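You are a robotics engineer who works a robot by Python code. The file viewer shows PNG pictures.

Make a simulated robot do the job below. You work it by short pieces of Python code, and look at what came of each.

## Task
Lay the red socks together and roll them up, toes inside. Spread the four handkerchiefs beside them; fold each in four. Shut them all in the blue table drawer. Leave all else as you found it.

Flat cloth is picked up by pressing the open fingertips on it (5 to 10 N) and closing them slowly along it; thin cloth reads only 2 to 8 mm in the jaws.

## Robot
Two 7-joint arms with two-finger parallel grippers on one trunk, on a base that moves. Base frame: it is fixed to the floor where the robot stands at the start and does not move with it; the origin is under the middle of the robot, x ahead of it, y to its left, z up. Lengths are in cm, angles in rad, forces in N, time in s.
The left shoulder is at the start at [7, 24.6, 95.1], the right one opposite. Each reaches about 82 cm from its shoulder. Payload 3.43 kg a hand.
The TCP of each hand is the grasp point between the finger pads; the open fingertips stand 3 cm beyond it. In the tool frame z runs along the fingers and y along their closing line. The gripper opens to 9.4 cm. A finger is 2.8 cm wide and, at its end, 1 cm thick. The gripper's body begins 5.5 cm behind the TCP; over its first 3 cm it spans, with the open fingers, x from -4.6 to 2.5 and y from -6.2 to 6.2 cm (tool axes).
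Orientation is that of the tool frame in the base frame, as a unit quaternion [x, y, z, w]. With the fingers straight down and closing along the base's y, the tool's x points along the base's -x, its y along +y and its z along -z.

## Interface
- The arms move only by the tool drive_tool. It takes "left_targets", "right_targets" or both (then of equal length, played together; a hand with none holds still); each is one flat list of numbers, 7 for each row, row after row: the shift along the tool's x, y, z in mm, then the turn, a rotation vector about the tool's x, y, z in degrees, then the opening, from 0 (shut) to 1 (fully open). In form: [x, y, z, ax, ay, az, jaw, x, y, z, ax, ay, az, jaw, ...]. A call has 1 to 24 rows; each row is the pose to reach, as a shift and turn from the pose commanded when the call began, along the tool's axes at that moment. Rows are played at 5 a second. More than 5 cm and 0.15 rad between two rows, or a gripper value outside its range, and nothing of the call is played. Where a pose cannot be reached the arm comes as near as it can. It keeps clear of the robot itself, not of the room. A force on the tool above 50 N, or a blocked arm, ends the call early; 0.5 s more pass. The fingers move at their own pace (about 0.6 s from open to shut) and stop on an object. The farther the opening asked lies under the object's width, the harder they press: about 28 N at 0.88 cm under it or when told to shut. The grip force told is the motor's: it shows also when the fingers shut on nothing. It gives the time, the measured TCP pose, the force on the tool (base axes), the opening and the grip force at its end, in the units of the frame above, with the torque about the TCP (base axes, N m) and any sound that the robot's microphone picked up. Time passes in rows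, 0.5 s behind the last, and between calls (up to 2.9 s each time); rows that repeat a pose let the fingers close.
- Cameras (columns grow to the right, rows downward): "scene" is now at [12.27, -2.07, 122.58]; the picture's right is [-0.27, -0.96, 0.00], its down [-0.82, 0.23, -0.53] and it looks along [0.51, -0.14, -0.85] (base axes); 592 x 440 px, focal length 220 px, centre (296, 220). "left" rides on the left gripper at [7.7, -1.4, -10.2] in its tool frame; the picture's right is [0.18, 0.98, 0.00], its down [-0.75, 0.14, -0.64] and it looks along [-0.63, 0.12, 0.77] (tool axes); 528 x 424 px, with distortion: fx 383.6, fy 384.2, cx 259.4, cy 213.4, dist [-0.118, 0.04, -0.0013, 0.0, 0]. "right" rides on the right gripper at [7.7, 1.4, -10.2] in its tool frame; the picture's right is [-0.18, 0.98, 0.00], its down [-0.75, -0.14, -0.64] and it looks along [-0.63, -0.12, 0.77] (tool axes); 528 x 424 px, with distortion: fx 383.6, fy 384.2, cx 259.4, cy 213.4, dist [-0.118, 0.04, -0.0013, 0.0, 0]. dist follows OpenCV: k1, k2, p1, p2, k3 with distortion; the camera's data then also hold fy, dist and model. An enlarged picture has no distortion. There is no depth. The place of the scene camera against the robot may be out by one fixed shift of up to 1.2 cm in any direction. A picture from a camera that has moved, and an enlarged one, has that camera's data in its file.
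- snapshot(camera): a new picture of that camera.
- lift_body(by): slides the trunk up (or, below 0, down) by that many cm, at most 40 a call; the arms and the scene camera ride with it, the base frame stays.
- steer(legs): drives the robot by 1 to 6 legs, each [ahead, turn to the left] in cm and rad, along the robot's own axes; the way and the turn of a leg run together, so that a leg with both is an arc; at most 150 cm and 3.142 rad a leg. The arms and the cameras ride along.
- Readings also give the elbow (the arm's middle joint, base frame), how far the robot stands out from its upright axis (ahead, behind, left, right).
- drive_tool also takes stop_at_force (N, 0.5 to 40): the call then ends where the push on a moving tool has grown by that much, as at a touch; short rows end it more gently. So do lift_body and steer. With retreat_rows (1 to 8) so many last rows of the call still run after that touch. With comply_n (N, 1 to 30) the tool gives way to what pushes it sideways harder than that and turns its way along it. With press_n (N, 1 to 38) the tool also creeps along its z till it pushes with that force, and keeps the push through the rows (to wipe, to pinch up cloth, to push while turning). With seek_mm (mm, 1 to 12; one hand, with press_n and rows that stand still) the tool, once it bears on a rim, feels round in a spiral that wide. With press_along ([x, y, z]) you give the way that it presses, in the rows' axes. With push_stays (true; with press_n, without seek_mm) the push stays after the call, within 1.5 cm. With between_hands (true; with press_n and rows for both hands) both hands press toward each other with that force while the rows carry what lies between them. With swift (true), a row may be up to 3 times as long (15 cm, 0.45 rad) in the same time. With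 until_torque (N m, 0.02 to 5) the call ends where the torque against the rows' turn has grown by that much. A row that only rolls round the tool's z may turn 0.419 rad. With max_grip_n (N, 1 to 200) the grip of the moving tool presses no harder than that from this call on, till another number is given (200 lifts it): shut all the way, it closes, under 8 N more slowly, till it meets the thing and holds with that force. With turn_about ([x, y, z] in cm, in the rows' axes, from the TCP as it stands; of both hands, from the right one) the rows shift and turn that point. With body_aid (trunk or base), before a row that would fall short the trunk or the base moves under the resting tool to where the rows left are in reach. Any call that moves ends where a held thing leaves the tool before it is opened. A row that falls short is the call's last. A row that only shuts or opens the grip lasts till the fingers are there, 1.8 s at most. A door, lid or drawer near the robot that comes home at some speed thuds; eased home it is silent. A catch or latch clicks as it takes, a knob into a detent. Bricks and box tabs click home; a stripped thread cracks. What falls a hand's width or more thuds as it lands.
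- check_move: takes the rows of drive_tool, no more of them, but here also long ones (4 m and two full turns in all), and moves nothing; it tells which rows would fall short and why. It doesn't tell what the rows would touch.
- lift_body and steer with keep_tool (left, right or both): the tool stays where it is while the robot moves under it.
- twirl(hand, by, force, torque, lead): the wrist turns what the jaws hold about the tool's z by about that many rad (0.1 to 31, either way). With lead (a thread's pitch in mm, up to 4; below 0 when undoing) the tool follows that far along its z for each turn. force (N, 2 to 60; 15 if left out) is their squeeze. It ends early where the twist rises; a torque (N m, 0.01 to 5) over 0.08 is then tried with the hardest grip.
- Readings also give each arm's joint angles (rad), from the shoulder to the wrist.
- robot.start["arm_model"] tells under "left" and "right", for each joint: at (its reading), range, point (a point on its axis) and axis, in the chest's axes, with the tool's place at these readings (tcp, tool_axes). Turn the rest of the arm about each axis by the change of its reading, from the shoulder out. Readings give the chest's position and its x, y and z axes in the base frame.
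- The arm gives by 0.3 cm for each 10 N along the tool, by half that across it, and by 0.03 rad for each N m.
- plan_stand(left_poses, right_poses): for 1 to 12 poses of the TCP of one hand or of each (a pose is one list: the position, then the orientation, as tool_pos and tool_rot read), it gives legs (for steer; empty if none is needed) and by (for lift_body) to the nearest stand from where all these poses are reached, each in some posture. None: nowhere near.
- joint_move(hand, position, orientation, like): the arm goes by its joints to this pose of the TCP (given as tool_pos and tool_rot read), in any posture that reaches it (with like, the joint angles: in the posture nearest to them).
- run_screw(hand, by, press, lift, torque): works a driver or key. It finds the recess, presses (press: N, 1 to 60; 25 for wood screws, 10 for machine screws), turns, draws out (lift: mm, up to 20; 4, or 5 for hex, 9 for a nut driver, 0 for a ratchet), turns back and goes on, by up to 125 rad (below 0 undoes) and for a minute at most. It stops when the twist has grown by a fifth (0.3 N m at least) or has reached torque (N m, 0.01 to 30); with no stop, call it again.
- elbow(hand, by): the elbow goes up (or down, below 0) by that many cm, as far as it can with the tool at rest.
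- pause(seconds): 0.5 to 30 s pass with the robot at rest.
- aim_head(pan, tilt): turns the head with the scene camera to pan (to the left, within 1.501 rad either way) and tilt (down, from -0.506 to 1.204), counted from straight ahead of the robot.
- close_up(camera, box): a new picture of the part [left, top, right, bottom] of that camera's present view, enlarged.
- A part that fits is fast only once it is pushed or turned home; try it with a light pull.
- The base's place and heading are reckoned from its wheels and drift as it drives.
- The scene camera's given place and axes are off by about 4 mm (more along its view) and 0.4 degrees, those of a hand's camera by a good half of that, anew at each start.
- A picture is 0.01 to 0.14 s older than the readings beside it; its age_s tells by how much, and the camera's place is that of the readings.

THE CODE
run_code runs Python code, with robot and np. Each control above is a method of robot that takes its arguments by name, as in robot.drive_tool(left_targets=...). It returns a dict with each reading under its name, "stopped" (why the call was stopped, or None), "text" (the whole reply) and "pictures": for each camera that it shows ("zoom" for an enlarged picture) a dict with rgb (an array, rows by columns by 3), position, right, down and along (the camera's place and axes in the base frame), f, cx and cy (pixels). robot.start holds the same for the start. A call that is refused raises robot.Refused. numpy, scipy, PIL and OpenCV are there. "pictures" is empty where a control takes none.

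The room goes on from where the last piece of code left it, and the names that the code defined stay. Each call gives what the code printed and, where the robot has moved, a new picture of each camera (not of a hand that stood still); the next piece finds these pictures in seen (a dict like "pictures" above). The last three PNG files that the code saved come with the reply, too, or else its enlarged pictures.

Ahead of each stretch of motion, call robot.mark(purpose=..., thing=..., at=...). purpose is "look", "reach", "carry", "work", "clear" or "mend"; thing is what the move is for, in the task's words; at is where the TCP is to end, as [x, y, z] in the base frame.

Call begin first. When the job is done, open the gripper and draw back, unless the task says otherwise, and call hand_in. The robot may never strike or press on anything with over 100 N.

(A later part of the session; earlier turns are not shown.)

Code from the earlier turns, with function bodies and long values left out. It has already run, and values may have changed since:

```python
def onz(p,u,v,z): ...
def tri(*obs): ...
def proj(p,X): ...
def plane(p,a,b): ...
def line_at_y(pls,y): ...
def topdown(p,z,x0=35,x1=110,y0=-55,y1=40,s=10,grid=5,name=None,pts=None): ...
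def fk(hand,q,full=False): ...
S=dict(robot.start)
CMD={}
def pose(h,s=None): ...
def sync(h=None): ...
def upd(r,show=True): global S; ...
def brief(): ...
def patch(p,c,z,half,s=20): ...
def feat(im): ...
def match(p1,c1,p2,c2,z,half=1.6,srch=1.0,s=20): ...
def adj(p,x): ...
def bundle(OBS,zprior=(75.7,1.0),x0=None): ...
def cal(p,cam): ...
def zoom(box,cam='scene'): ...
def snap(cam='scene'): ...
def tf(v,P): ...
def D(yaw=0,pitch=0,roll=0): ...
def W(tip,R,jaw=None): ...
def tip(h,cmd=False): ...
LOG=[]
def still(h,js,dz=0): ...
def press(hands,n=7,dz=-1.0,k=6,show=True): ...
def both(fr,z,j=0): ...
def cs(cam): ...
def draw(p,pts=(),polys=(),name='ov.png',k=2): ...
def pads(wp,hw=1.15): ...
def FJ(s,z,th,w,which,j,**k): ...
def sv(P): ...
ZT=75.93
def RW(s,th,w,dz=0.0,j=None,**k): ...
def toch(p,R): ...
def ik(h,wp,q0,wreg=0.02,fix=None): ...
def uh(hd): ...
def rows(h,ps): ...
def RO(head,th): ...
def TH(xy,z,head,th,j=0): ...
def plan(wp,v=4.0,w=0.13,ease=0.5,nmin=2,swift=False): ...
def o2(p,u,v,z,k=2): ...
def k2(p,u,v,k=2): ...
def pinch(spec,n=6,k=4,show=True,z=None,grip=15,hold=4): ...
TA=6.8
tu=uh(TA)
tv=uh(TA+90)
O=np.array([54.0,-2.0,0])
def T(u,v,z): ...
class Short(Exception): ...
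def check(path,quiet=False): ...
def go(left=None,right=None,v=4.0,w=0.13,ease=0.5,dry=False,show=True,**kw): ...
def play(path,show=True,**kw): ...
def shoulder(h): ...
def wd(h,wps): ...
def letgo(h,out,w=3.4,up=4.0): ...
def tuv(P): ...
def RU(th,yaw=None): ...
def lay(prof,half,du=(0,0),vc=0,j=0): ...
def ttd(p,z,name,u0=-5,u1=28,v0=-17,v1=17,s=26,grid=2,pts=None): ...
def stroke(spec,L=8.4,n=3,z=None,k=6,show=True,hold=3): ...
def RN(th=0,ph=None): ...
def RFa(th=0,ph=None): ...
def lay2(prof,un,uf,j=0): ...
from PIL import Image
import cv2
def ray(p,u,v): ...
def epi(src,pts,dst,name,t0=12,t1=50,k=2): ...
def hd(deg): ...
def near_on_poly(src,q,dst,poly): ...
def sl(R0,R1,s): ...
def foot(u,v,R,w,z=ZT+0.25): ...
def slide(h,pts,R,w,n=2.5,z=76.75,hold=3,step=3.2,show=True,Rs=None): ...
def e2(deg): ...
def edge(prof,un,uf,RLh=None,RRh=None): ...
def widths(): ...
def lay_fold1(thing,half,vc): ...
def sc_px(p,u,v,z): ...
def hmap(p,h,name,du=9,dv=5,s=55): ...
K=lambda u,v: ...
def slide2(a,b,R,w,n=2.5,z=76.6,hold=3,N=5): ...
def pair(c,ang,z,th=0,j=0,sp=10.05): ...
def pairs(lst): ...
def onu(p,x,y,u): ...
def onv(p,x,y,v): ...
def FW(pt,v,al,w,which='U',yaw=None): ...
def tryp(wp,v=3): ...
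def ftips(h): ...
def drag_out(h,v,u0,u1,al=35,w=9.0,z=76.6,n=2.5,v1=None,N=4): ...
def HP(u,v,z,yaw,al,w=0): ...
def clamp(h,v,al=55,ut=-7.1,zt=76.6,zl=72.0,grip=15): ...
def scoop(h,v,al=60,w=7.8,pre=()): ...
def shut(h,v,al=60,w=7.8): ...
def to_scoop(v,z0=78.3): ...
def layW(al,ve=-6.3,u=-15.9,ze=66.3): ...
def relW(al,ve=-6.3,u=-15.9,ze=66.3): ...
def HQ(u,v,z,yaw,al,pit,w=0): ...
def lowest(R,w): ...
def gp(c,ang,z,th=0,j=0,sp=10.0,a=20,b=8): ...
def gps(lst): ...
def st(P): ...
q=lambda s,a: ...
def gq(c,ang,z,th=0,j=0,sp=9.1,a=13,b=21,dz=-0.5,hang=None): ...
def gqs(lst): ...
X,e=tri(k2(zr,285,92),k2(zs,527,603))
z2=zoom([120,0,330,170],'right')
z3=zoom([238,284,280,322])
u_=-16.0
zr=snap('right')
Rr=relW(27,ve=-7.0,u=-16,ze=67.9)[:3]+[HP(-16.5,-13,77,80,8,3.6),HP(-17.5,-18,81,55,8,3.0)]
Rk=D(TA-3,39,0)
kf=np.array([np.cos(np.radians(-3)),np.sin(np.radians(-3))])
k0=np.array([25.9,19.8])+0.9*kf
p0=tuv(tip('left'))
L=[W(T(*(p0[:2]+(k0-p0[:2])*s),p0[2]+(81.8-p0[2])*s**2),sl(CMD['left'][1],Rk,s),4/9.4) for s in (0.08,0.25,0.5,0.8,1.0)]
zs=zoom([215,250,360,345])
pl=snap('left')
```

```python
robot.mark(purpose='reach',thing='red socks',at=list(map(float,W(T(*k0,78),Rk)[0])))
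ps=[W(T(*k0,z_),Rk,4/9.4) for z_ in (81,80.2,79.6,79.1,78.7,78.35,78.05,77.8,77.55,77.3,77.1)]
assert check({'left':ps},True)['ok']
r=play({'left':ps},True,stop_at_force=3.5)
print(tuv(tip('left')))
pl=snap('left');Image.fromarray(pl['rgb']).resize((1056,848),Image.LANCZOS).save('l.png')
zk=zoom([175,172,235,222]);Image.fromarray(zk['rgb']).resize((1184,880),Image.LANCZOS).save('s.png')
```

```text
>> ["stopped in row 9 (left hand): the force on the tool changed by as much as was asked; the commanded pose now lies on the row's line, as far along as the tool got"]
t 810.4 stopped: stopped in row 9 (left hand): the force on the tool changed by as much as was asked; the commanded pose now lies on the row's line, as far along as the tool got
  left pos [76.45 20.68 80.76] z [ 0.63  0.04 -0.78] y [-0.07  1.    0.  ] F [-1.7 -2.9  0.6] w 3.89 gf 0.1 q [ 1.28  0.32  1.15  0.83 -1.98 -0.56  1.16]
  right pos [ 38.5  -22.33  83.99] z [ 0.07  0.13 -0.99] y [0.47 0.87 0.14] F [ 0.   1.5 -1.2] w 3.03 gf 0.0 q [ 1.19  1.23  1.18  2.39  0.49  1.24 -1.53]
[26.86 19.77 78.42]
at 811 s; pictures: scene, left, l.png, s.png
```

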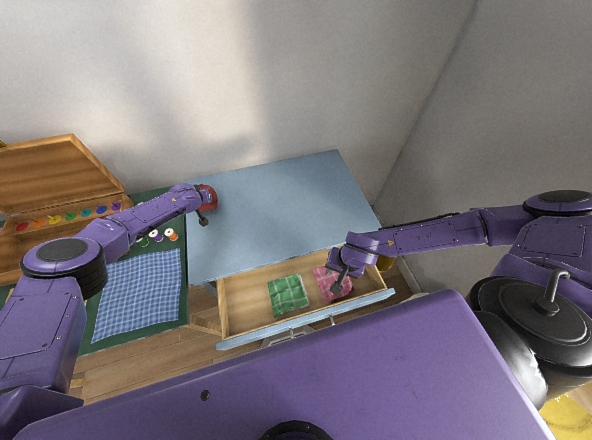

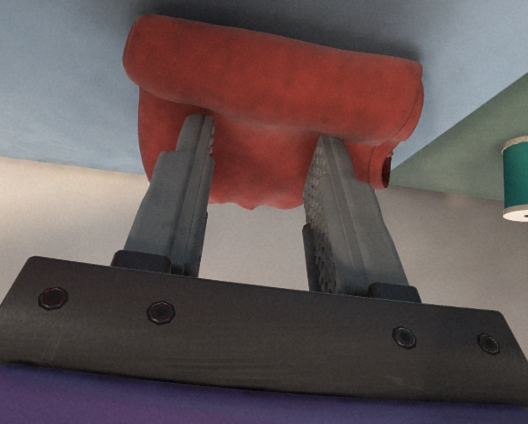

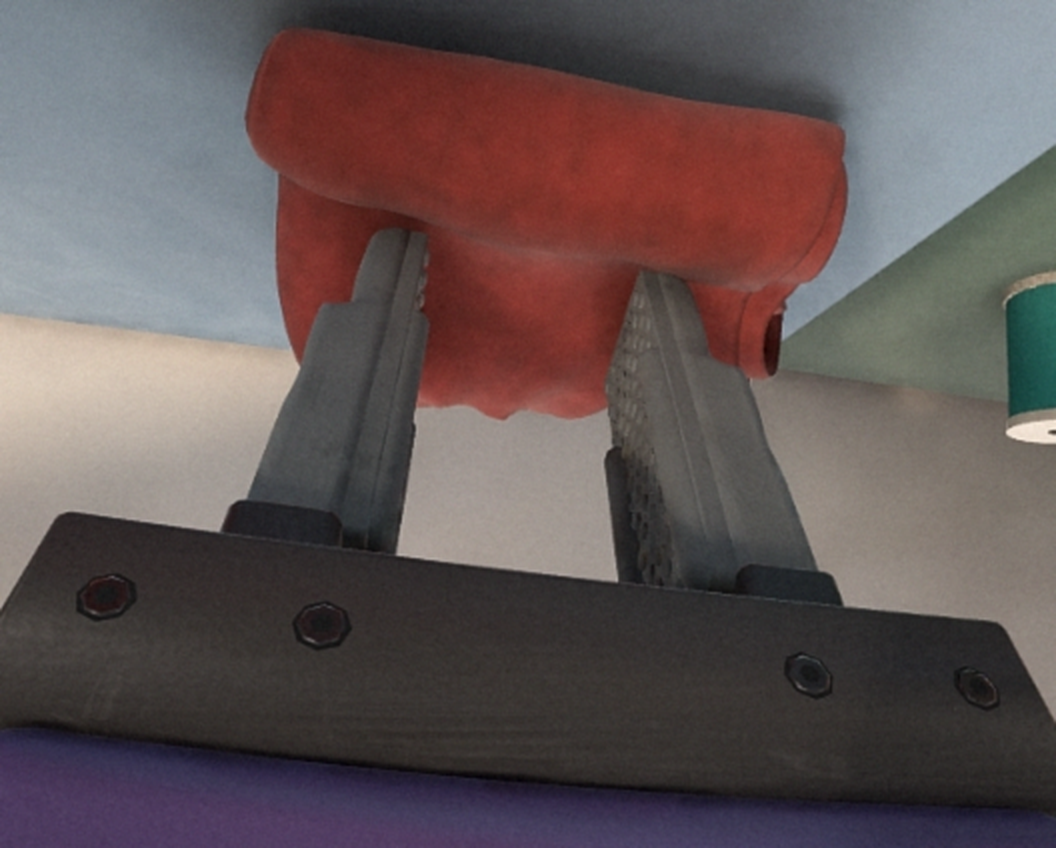

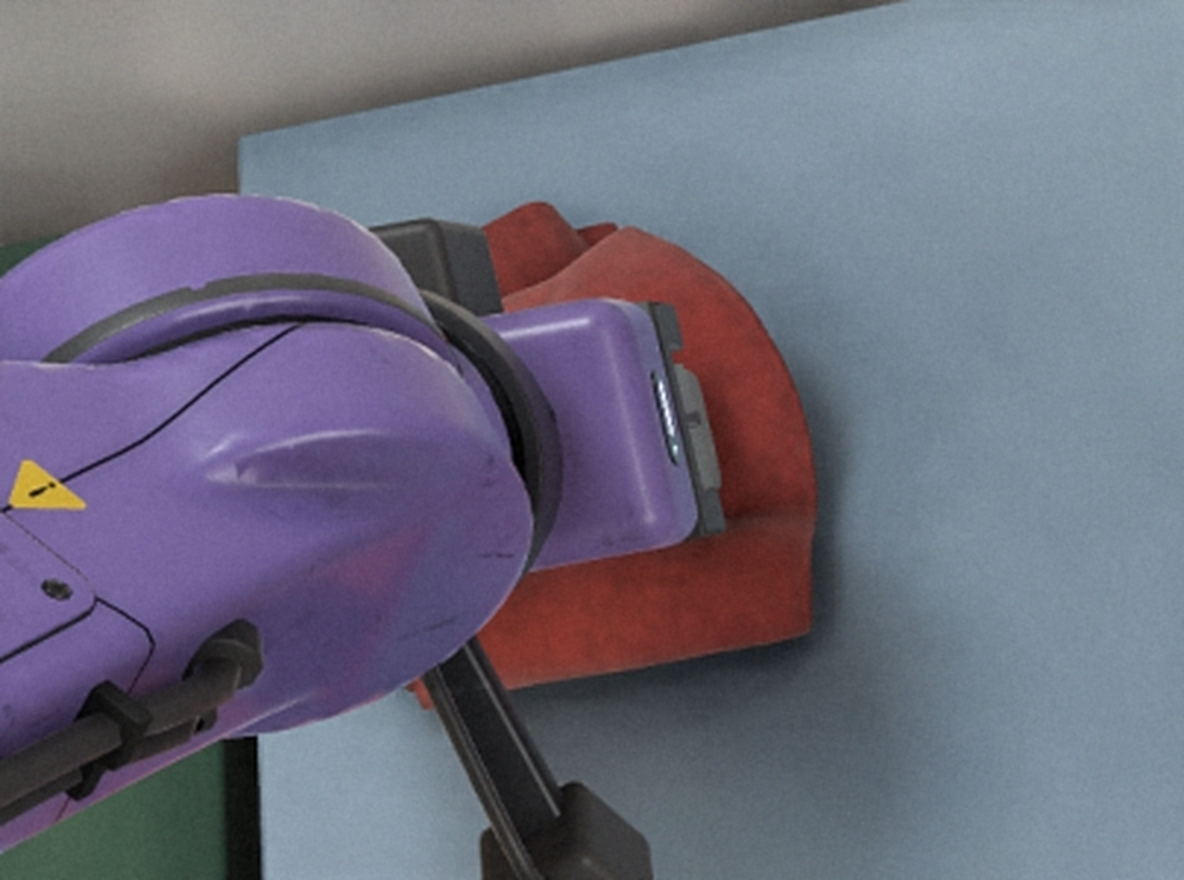

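```python
kA=tuv(tip('left'))[:2]; kE=np.array([-5.0+0.9,10.9])
k1=kA+(kE-kA)*0.3
robot.mark(purpose='carry',thing='red socks',at=list(map(float,W(T(*kE,78.3),Rk)[0])))
ps=[W(T(*kA,78.35),Rk,4/9.4)]*2
N=5
for i in range(1,N+1):
    t=i/N;s=0.5*t+0.5*t*t*(3-2*t);ps.append(W(T(*(kA+(k1-kA)*s),78.33),Rk,4/9.4))
assert check({'left':ps},True)['ok']
pa=[float(x) for x in CMD['left'][1].inv().apply([0,0,-1])]
r=play({'left':ps},True,press_n=3,press_along=pa)
print(tuv(tip('left')))
pl=snap('left');Image.fromarray(pl['rgb']).resize((1056,848),Image.LANCZOS).save('l.png')
zk=zoom([180,175,260,240]);Image.fromarray(zk['rgb']).resize((1184,880),Image.LANCZOS).save('s.png')
ttd(zk,ZT+2,'k_top.png',u0=8,u1=34,v0=6,v1=30,s=32,grid=1)
```

```text
t 812.7 stopped: None
  left pos [67.56 16.87 80.52] z [ 0.63  0.04 -0.78] y [-0.06  1.    0.  ] F [ 0.3 -2.2  3. ] w 3.92 gf 0.3 q [ 1.31  0.53  1.13  1.38 -2.37 -0.82  1.72]
  right pos [ 38.5  -22.34  84.  ] z [ 0.07  0.13 -0.99] y [0.47 0.87 0.14] F [-0.1  1.7 -1.3] w 3.03 gf 0.0 q [ 1.19  1.23  1.18  2.39  0.49  1.24 -1.53]
[17.59 17.03 78.19]
at 815 s; pictures: scene, left, l.png, s.png, k_top.png
```

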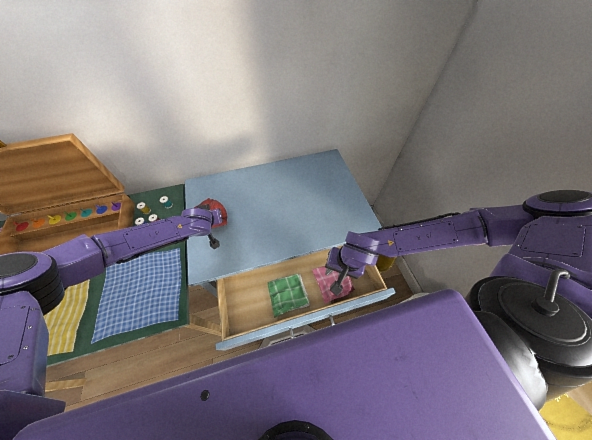

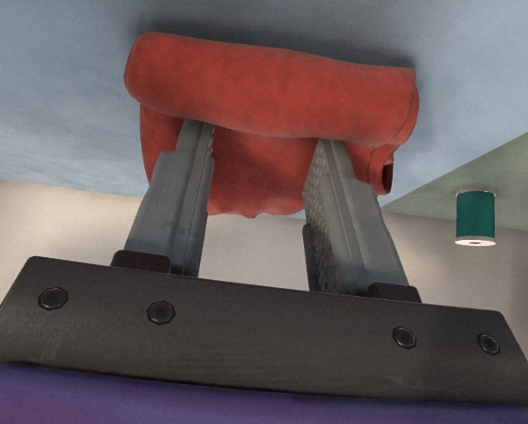

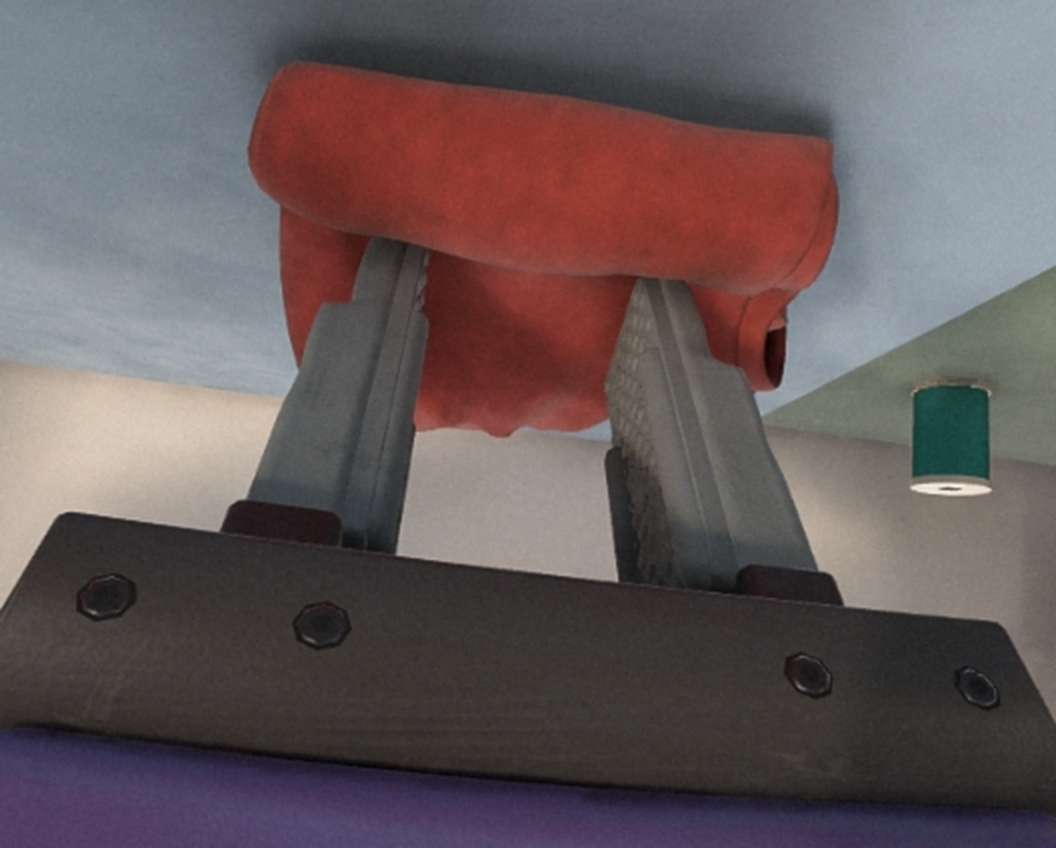

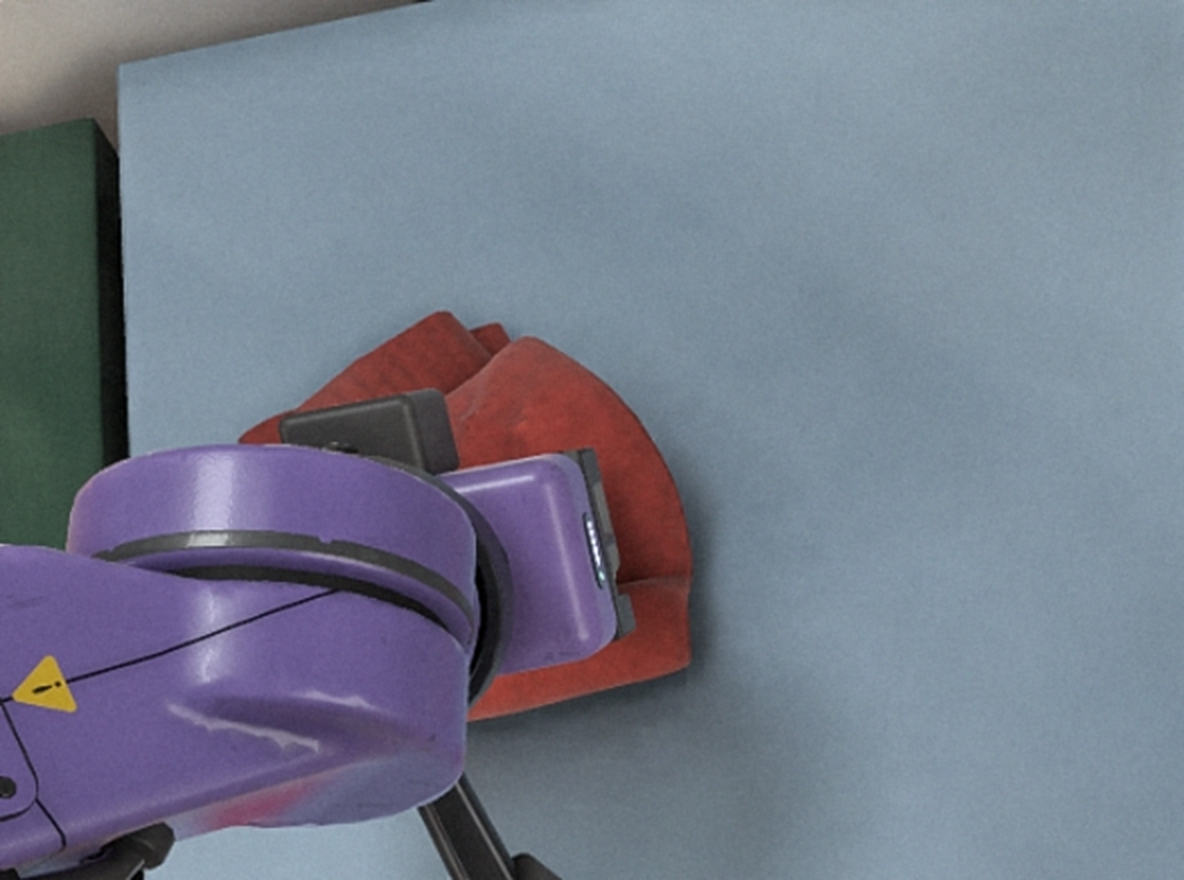

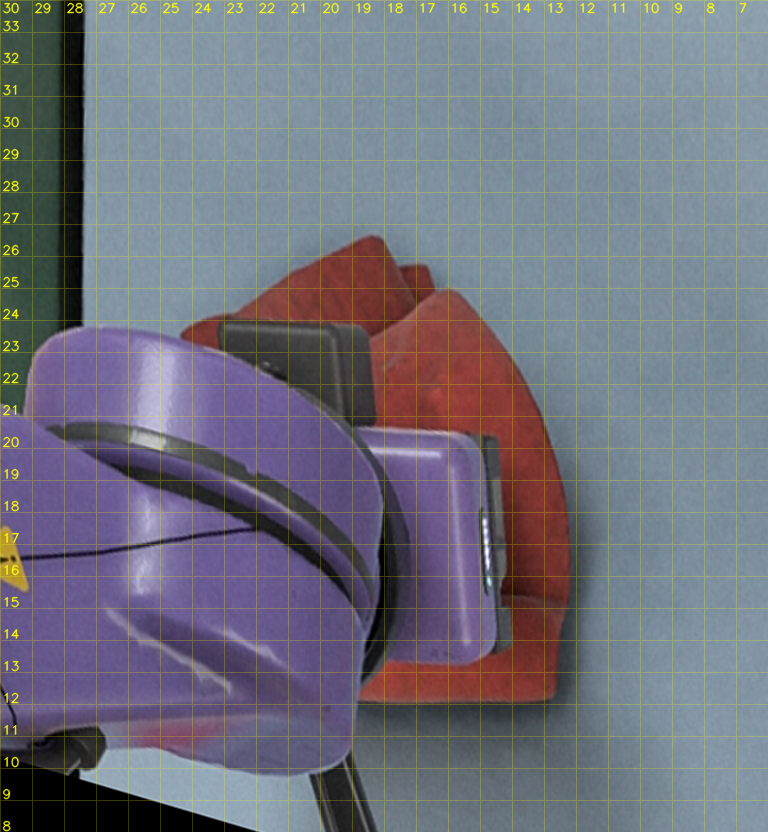

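```python
import re
last=None
for t in LOG:
    g=lambda k: re.search(k+r': ([^\n]+)',t)
    if not g('clock'): continue
    ck=float(g('clock').group(1))
    if ck>230: break
    row=(g('left_grip_width').group(1),g('left_finger_force').group(1),g('right_grip_width').group(1),g('right_finger_force').group(1))
    if float(row[1])>3 or float(row[3])>3:
        lp=np.round(tuv(np.array(eval(g('left_tool_pos').group(1)))),1); rp=np.round(tuv(np.array(eval(g('right_tool_pos').group(1)))),1)
        print(ck,row,lp,rp)
import glob,os
print(sorted(glob.glob('*.png'),key=os.path.getmtime)[:60])
```

```text
18.2 ('0.37', '27.9', '0.59', '3.6') [ 3.5  7.1 79.2] [25.4 -5.4 79.3]
20.2 ('0.37', '28.2', '0.33', '28.4') [ 6.5 12.7 84.8] [28.4  0.3 84.6]
22.7 ('0.37', '28.0', '0.33', '27.9') [10.1 19.7 79.5] [31.9  7.2 79.5]
33.9 ('0.59', '21.4', '4.88', '0.1') [ 8.2 22.2 79.2] [ 14.  -15.8  94.7]
36.8 ('0.59', '14.0', '4.88', '0.1') [13.3 14.3 80.4] [ 14.  -15.8  94.7]
45.3 ('0.78', '14.5', '4.88', '0.0') [11.6 17.8 79.9] [ 14.  -15.8  94.7]
48.1 ('0.74', '13.6', '4.88', '0.1') [16.1 10.8 80.9] [ 14.  -15.8  94.7]
55.2 ('0.63', '18.7', '4.88', '0.1') [11.2 18.4 79.8] [ 14.  -15.8  94.7]
57.9 ('0.59', '18.0', '4.88', '0.0') [17.4  8.9 80. ] [ 14.1 -15.9  94.7]
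65.5 ('0.93', '3.9', '4.88', '0.1') [16.5 10.4 80.2] [ 14.1 -15.8  94.7]
67.7 ('0.63', '23.2', '4.88', '0.1') [ 4.4 11.1 81.6] [ 14.1 -15.8  94.7]
70.4 ('0.63', '14.9', '4.88', '0.1') [16.3  8.6 80.9] [ 14.1 -15.8  94.7]
82.2 ('1.29', '4.7', '4.88', '0.0') [10.9  7.7 80.6] [ 14.1 -15.8  94.7]
84.8 ('1.0', '13.1', '4.88', '0.1') [ 2.8  6.2 82.1] [ 14.1 -15.8  94.7]
88.3 ('0.93', '14.4', '4.88', '0.0') [14.6 10.6 81.6] [ 14.1 -15.8  94.7]
108.5 ('0.0', '18.2', '3.29', '0.1') [ -2.4 -13.7  79.1] [  2.  -33.5  96.1]
110.2 ('0.0', '18.4', '3.29', '0.1') [-3.3 -7.4 79.1] [  1.9 -33.5  96. ]
118.0 ('0.18', '14.1', '3.29', '0.1') [-2.3 -6.2 79.1] [  2.  -33.5  96.1]
119.7 ('0.18', '14.2', '3.29', '0.1') [-0.5 -0.4 82.3] [  2.  -33.5  96. ]
120.6 ('0.18', '14.2', '3.29', '0.0') [-0.6 -0.4 82.3] [  1.5 -31.9  95. ]
123.5 ('0.18', '14.7', '2.66', '0.1') [-0.6 -0.4 82.3] [ -4.3 -17.1  81.7]
124.8 ('0.18', '14.1', '2.66', '0.0') [-0.6 -0.4 82.3] [ -4.9 -17.   79.7]
128.2 ('0.18', '14.1', '0.18', '15.2') [-0.6 -0.4 82.3] [ -4.9 -17.   79.2]
132.1 ('0.18', '14.3', '0.18', '14.8') [ 24.    8.5 103.9] [ 24.6  -8.6 103.7]
139.0 ('0.18', '14.5', '0.18', '14.6') [ 1.1  8.7 79.1] [ 2.7 -8.6 79.1]
148.7 ('0.15', '14.8', '0.0', '19.6') [20.3 11.2 79. ] [ 21.8 -10.4  79. ]
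150.1 ('0.15', '14.6', '3.74', '0.0') [20.4 11.2 79. ] [ 20.5 -10.4  79.6]
153.4 ('0.15', '14.9', '0.22', '13.6') [20.3 11.2 79. ] [ 20.5 -10.3  79. ]
156.8 ('0.15', '15.2', '0.22', '13.7') [  3.6  10.8 101.2] [  2.8 -10.3 101.2]
161.6 ('0.15', '14.5', '0.22', '13.5') [ 23.6  10.7 101.2] [ 23.9 -10.3 101. ]
166.9 ('0.15', '14.6', '0.22', '12.9') [ 1.6 10.9 79.1] [  2.6 -10.5  79. ]
171.0 ('0.0', '9.3', '0.0', '19.4') [ 7.5  9.4 79.6] [ 7.7 -9.9 79.4]
184.3 ('0.22', '14.0', '0.22', '14.9') [ 6.5 10.5 79.1] [  6.9 -10.7  79. ]
186.9 ('0.22', '14.3', '0.22', '14.5') [18.1 10.7 90.6] [ 18.  -10.8  90.6]
191.2 ('0.22', '14.0', '0.22', '14.2') [ 2.4 10.7 79.3] [  2.4 -10.8  79.2]
201.7 ('0.3', '14.6', '0.22', '14.3') [ 3.7  0.1 79.3] [13.4  0.2 79.3]
203.9 ('0.3', '14.9', '0.22', '14.4') [ 3.9 -5.4 90.9] [13.6 -5.6 90.9]
207.4 ('0.3', '14.9', '0.22', '14.3') [ 4.8  0.  79.8] [14.6 -0.  79.9]
226.0 ('3.0', '0.0', '0.26', '14.8') [ 7.1 14.1 88.7] [14.1 -3.9 79.2]
228.9 ('3.0', '0.0', '0.22', '14.9') [ 7.1 14.1 88.6] [ 16.1 -20.5  81.7]
['top2.png', 'topR.png', 'top0.png', 'w.png', 'topL.png', 'top.png', 'sc.png', 'lc.png', 'rc.png', 'e2.png', 'e1.png', 'a0.png', 'a2.png', 'm2.png', 'c0.png', 'c2.png', 'm.png', 'a.png', 'b.png', 'c.png', 'ov.png', 'z.png', 'g_r.png', 'g_l.png', 'g_top.png', 'r.png', 'd_top.png', 'l.png', 's.png', 'k_top.png']
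at 815 s; pictures: none, as the robot has not moved
```

```python
kE=np.array([-5.1,10.3])
robot.mark(purpose='carry',thing='red socks',at=list(map(float,W(T(*kE,78.2),Rk)[0])))
z0=tuv(tip('left'))[2]
kA=tuv(tip('left'))[:2]
N=10;ps=[]
for i in range(1,N+1):
    t=i/N;s=0.35*t+0.65*t*t*(3-2*t);ps.append(W(T(*(kA+(kE-kA)*s),78.12),Rk,4/9.4))
assert check({'left':ps},True)['ok']
r=play({'left':ps},True)
print(tuv(tip('left')))
pl=snap('left');Image.fromarray(pl['rgb']).resize((1056,848),Image.LANCZOS).save('l.png')
zk=zoom([195,225,275,295]);Image.fromarray(zk['rgb']).resize((1184,880),Image.LANCZOS).save('s.png')
ttd(zk,ZT+2,'k_top.png',u0=-16,u1=10,v0=-2,v1=22,s=32,grid=1)
```

```text
t 818.8 stopped: None
  left pos [45.88  7.46 80.5 ] z [ 0.63  0.04 -0.78] y [-0.07  1.    0.  ] F [ 0.1 -1.6  3.3] w 3.92 gf 0.1 q [ 1.09  0.63  1.13  2.05 -2.57 -1.55  2.32]
  right pos [ 38.5  -22.33  84.01] z [ 0.07  0.13 -0.99] y [0.47 0.87 0.14] F [-0.2  1.5 -1.1] w 3.03 gf 0.0 q [ 1.19  1.23  1.18  2.39  0.49  1.24 -1.53]
[-5.05 10.26 78.17]
at 821 s; pictures: scene, left, l.png, s.png, k_top.png
```

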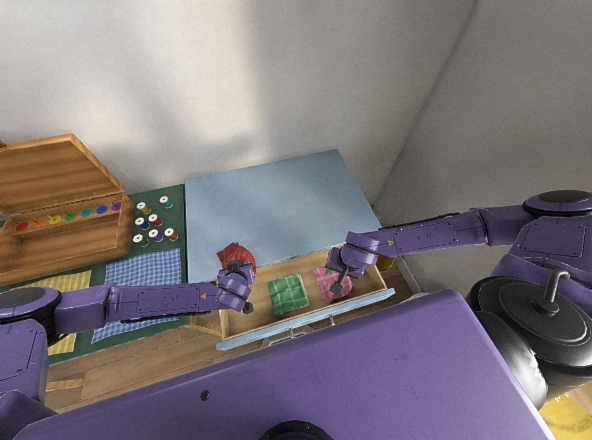

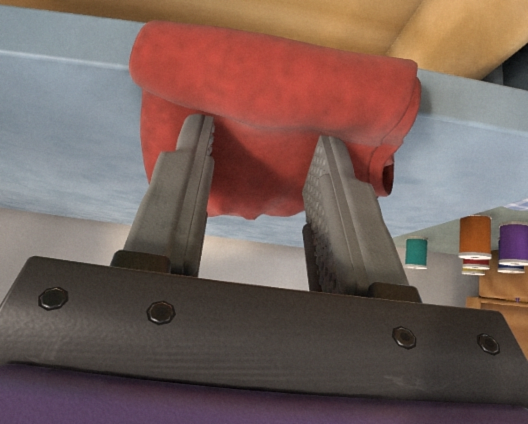

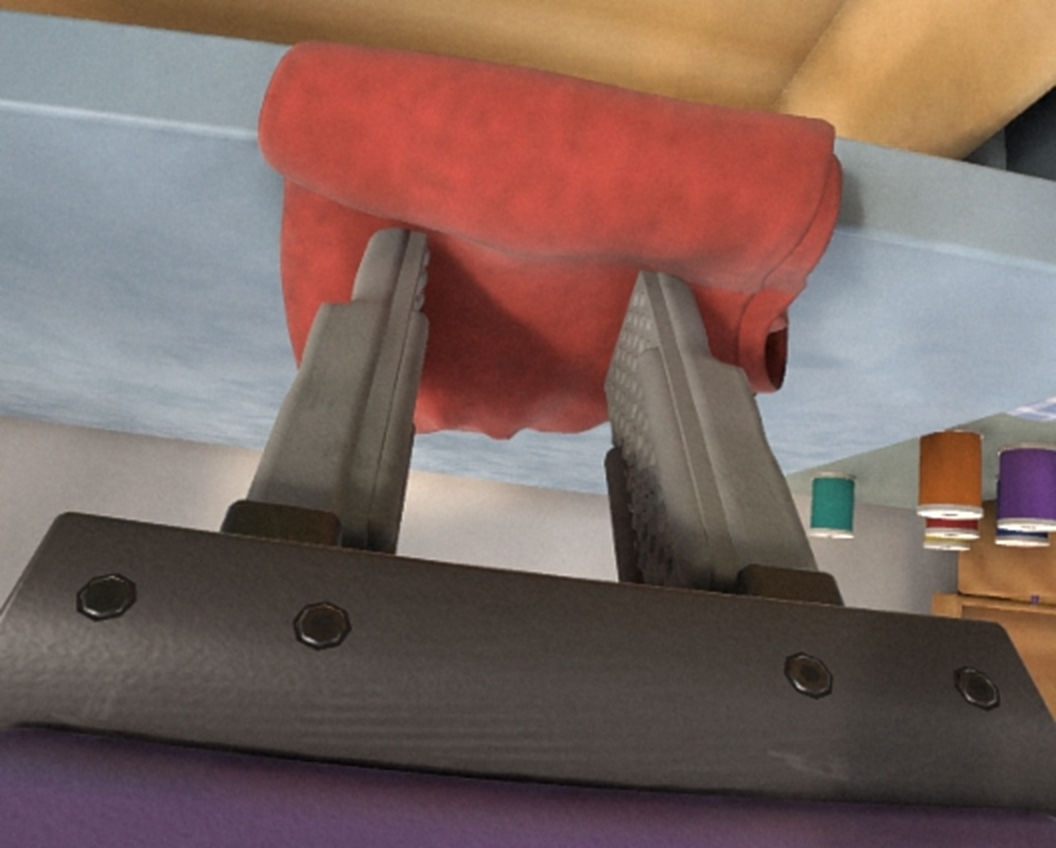

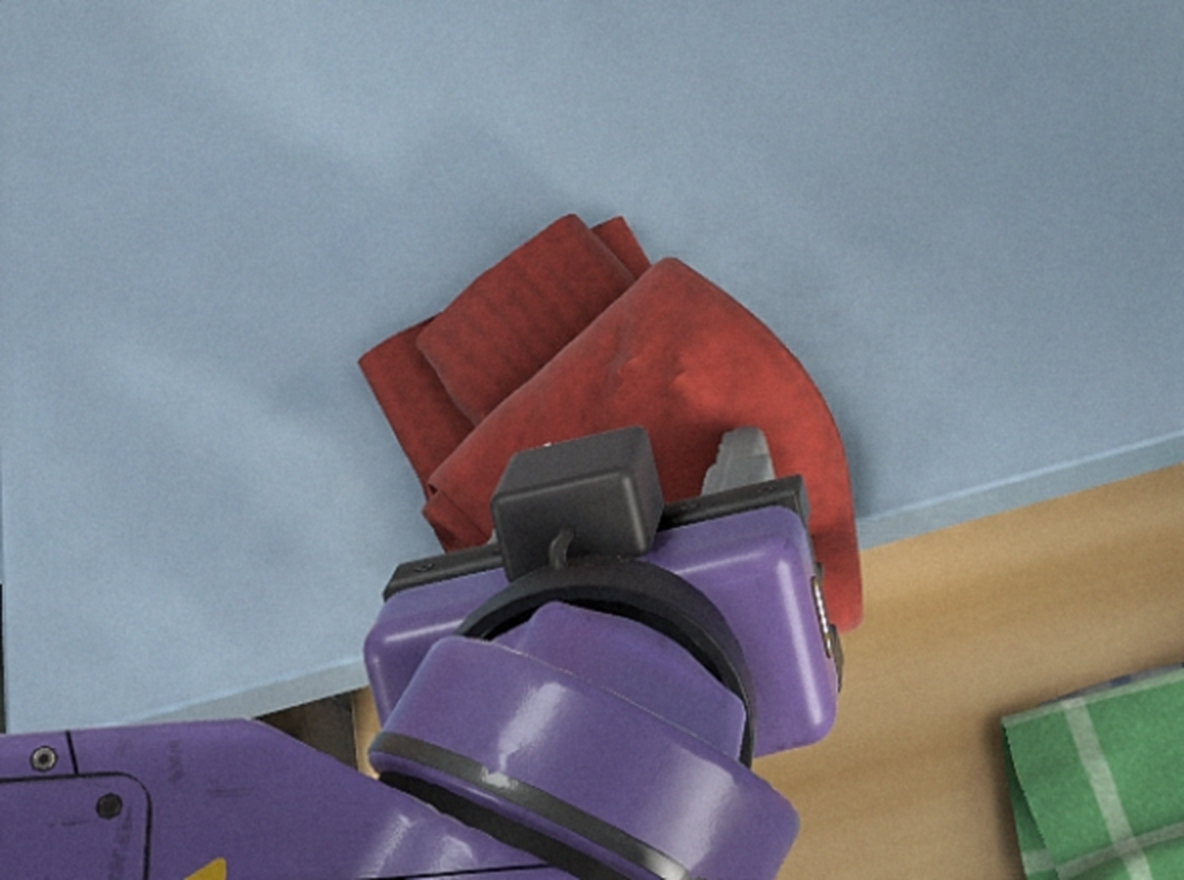

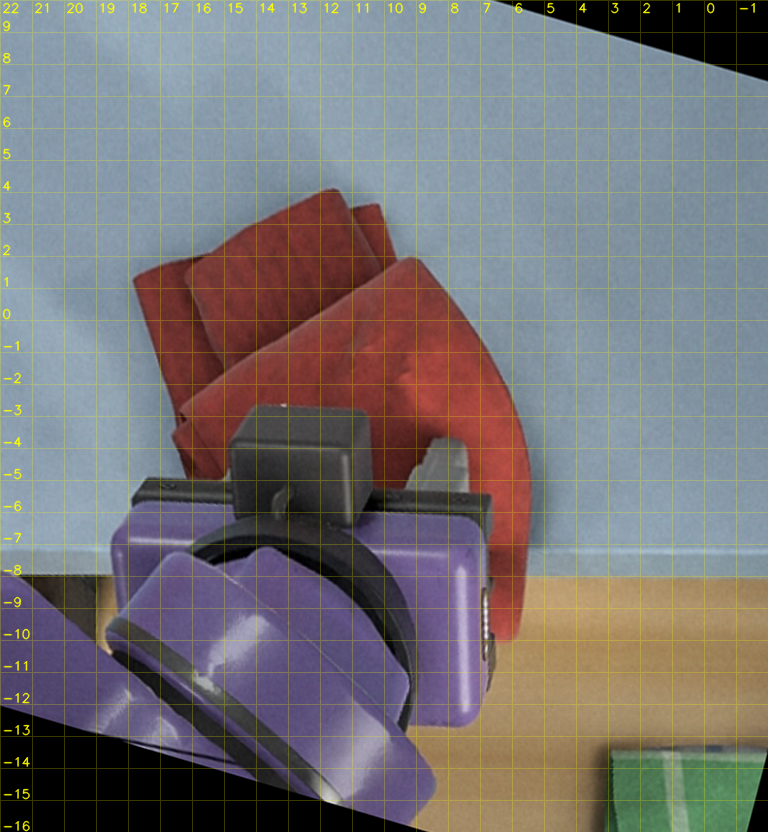

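```python
vk=10.6
R1=RU(-50)
L=[W(T(-5.0,10.3,80.8),Rk,4/9.4),W(T(-7.3,10.4,83.2),sl(Rk,R1,0.35),4.5/9.4),W(T(-10.3,vk,82.0),sl(Rk,R1,0.85),7/9.4),FW((-13.0,74.2),vk,57,9.0,'L')]
print(wd('left',L))
robot.mark(purpose='reach',thing='red socks',at=list(map(float,FW((-6.95,75.9),vk,60,9,'L')[0])))
go(left=L,v=[1.8,3,3,2.5],w=0.14,max_grip_n=200)
pl=snap('left');Image.fromarray(pl['rgb']).resize((1056,848),Image.LANCZOS).save('l.png')
zk=zoom([195,225,275,295]);Image.fromarray(zk['rgb']).resize((1184,880),Image.LANCZOS).save('s.png')
ttd(zk,ZT+2,'k_top.png',u0=-16,u1=10,v0=-2,v1=22,s=32,grid=1)
print(ftips('left'),tuv(pl['position']))
```

```text
[35.71 33.21 33.12 37.72]
t 823.9 stopped: None
  left pos [39.66  6.9  79.4 ] z [ 0.83  0.1  -0.54] y [0.54 0.06 0.84] F [-2.  -3.2 -3. ] w 9.03 gf 0.0 q [ 1.19  0.29  0.68  2.04 -2.52 -2.11  1.56]
  right pos [ 38.52 -22.32  84.  ] z [ 0.07  0.13 -0.99] y [0.47 0.87 0.14] F [ 0.2  1.6 -1.1] w 3.03 gf 0.0 q [ 1.19  1.23  1.18  2.39  0.49  1.24 -1.53]
[array([-8.22, 10.52, 81.57]), array([-13.11,  10.54,  73.98])] [-22.53  18.22  83.69]
at 824 s; pictures: scene, left, l.png, s.png, k_top.png
```

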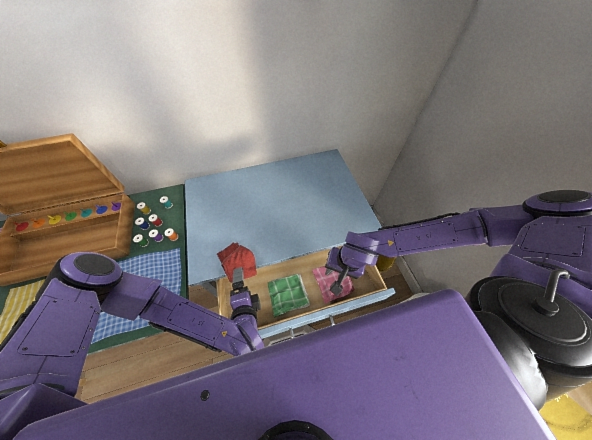

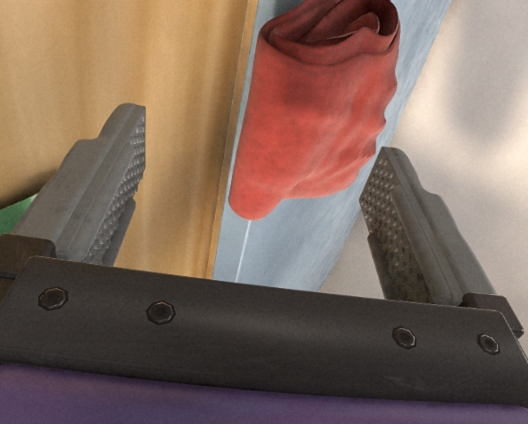

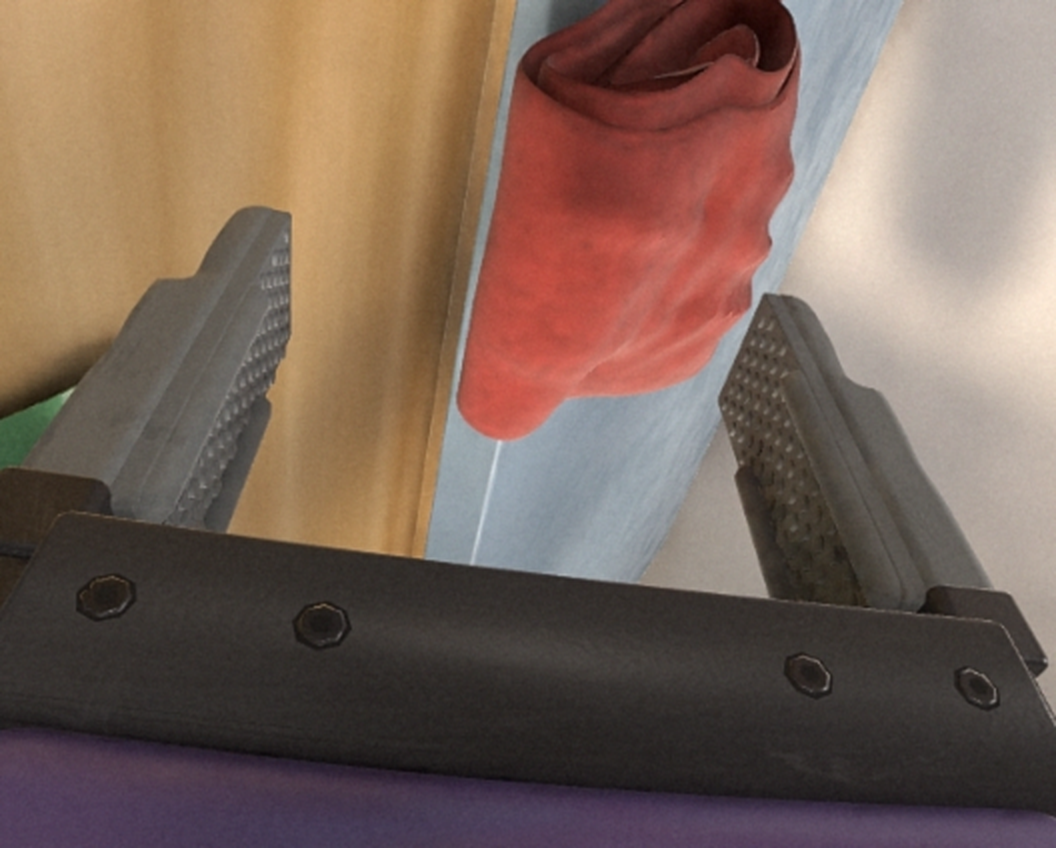

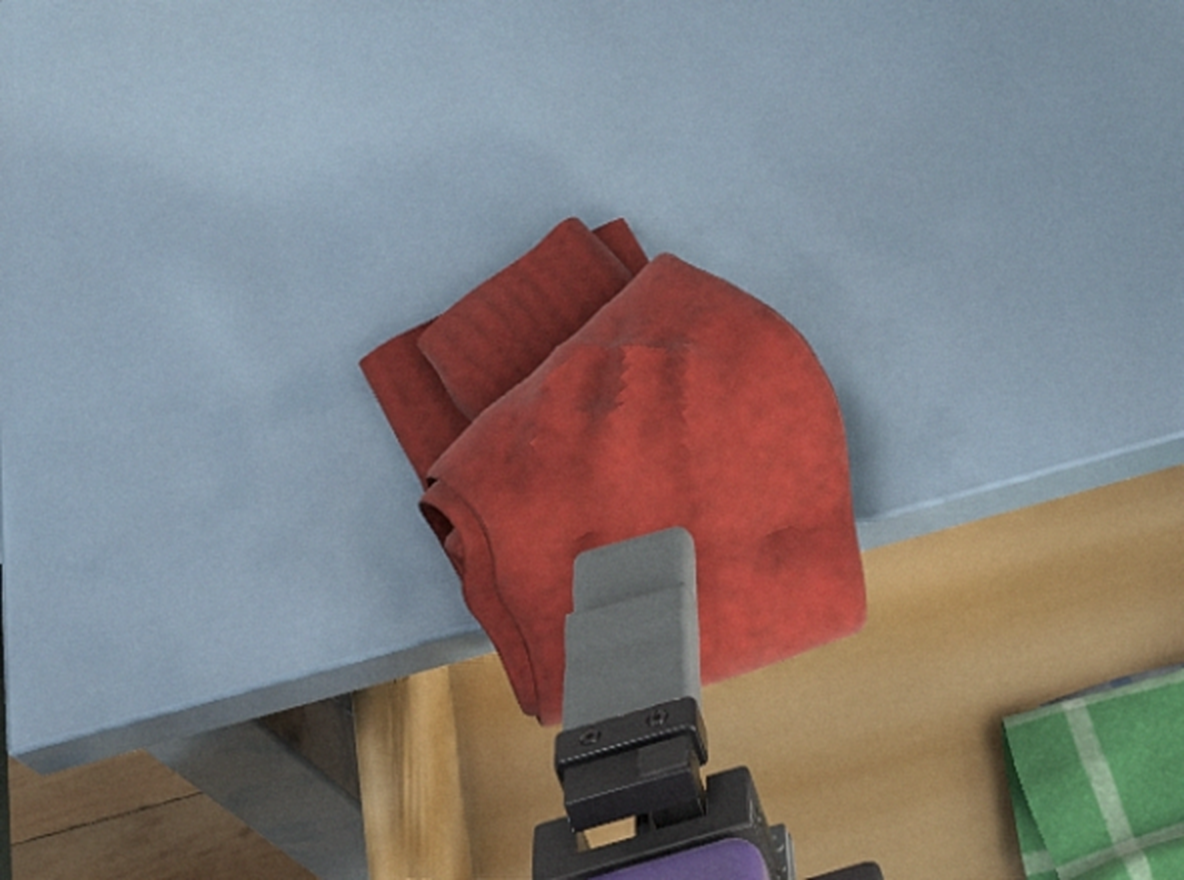

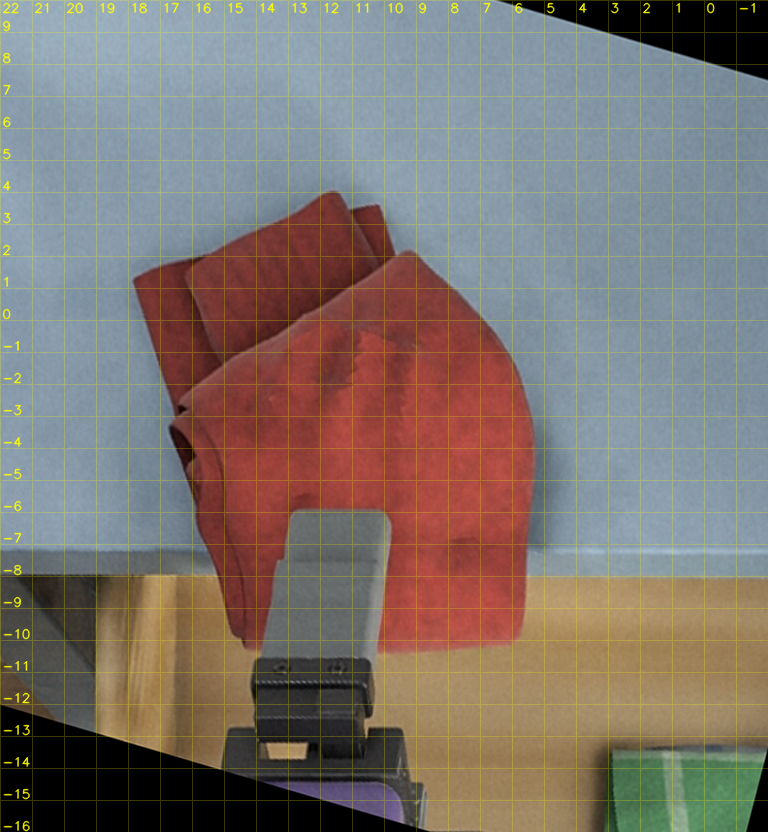

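```python
zl=zoom([240,0,420,110],'left')
im=np.clip((zl['rgb']/255.)**0.6*255,0,255).astype(np.uint8)
Image.fromarray(im).resize((im.shape[1]*2,im.shape[0]*2),Image.LANCZOS).save('l.png')
def side(p,v,name,u0=-13,u1=3,z0=73,z1=83,s=60,gam=0.6):
    us=np.arange(u0,u1,1/s);zs_=np.arange(z1,z0,-1/s);ZZ,UU=np.meshgrid(zs_,us,indexing='ij')
    P=O+UU[...,None]*tu+v*tv+ZZ[...,None]*np.array([0,0,1.]);uv=proj(p,P).astype(np.float32)
    im=cv2.remap(np.ascontiguousarray(np.clip((p['rgb']/255.)**gam*255,0,255).astype(np.uint8)),uv[...,0],uv[...,1],cv2.INTER_CUBIC);ov=im.copy()
    for x in range(int(u0),int(u1)+1): cv2.line(ov,(int((x-u0)*s),0),(int((x-u0)*s),im.shape[0]),(255,255,0),1)
    for y in range(int(z0),int(z1)+1): cv2.line(ov,(0,int((z1-y)*s)),(im.shape[1],int((z1-y)*s)),(255,255,0),1)
    im=cv2.addWeighted(ov,0.25,im,0.75,0)
    for x in range(int(u0),int(u1)+1): cv2.putText(im,str(x),(int((x-u0)*s)+2,12),cv2.FONT_HERSHEY_SIMPLEX,0.42,(255,255,0),1,cv2.LINE_AA)
    for y in range(int(z0),int(z1)+1): cv2.putText(im,str(y),(2,int((z1-y)*s)-2),cv2.FONT_HERSHEY_SIMPLEX,0.42,(255,255,0),1,cv2.LINE_AA)
    Image.fromarray(im).save(name)
for nm,a,b in (('fold left',(523,62),(541,722)),('fold right',(462,410),(862,628)),('far loop',(765,68),(450,495))):
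    X,e=tri(k2(pl,*a),k2(zk,*b));print(nm,np.round(tuv(X),2),e)
side(zl,14.6,'side.png')
```

```text
fold left [-9.67 14.57 76.34] [0.12, 0.12]
fold right [-9.45  6.06 76.16] [0.01, 0.01]
far loop [-4.16 15.03 79.33] [0.54, 0.54]
at 824 s; pictures: l.png, side.png
```

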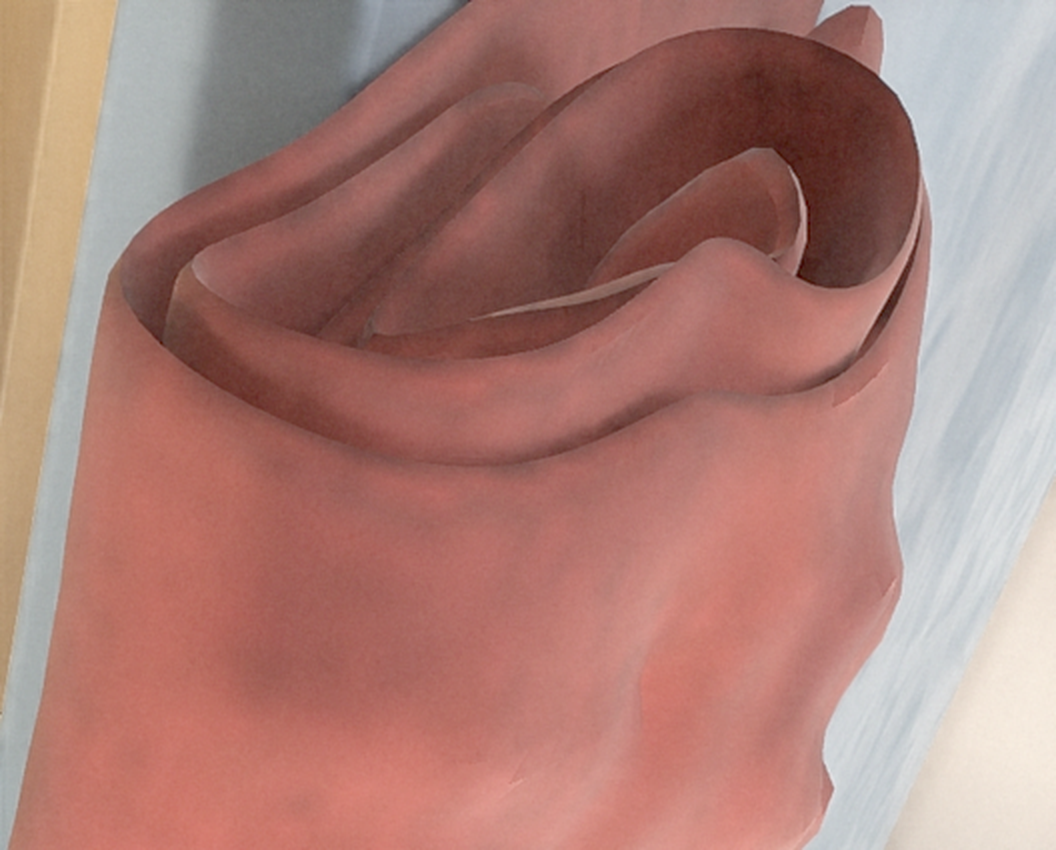

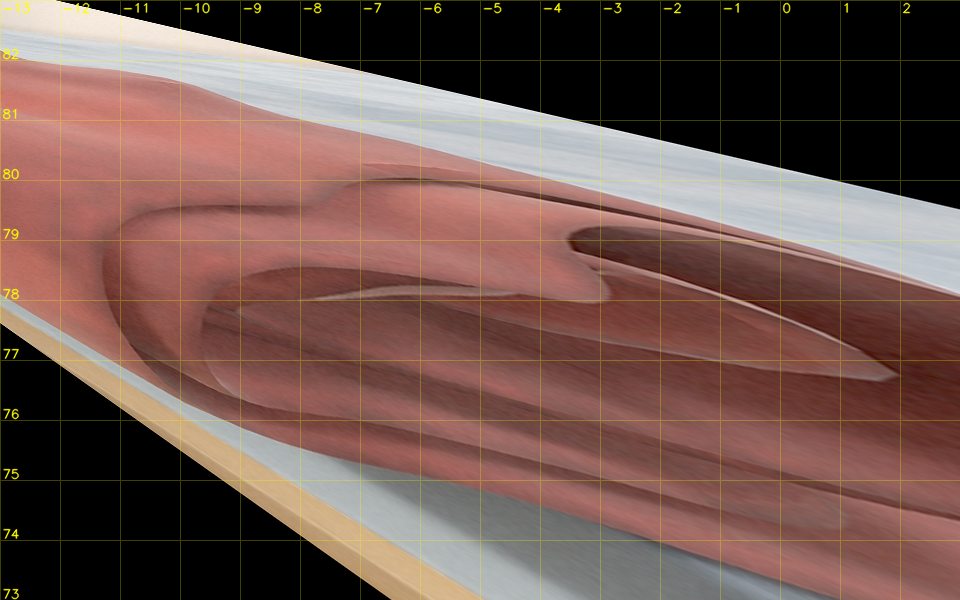

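```python
al=68
wp=[FW((-10.6,72.9),vk,64,8.8,'L'),FW((-7.4,73.5),vk,al,8.6,'L'),FW((-6.92,75.2),vk,al,7.4,'L')]
robot.mark(purpose='reach',thing='red socks',at=list(map(float,FW((-6.9,75.9),vk,al,1.3,'L')[0])))
path=plan({'left':wp},[2.0,1.5,1.0],0.1)
path['left']+=[FW((-6.9,z_),vk,al,w_,'L') for z_,w_ in ((75.45,6.2),(75.6,5.0),(75.75,3.9),(75.85,2.9),(75.9,2.0))]
last=FW((-6.9,75.95),vk,al,1.3,'L');path['left']+=[(last[0],last[1],0.1),(last[0],last[1],0.0),(last[0],last[1],0.0)]
assert check(path,True)['ok']
play(path,True)
pl=snap('left');im=np.clip((pl['rgb']/255.)**0.7*255,0,255).astype(np.uint8);Image.fromarray(im).resize((1056,848),Image.LANCZOS).save('l.png')
zk=zoom([195,225,275,295]);Image.fromarray(zk['rgb']).resize((1184,880),Image.LANCZOS).save('s.png')
print(widths(),ftips('left'))
```

```text
t 827.3 stopped: None
  left pos [43.41  7.3  77.76] z [ 0.93  0.11 -0.36] y [0.35 0.04 0.93] F [ 0.5 -2.7  5.7] w 1.18 gf 27.7 q [ 1.17  0.16  0.58  1.83 -2.52 -2.2   1.74]
  right pos [ 38.48 -22.33  84.  ] z [ 0.07  0.13 -0.99] y [0.47 0.87 0.15] F [ 0.1  0.9 -1.1] w 3.03 gf 0.0 q [ 1.19  1.23  1.18  2.39  0.49  1.24 -1.53]
(1.18, 3.03) [array([-6.4 , 10.47, 77.24]), array([-6.82, 10.47, 76.14])]
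at 827 s; pictures: scene, left, l.png, s.png
```

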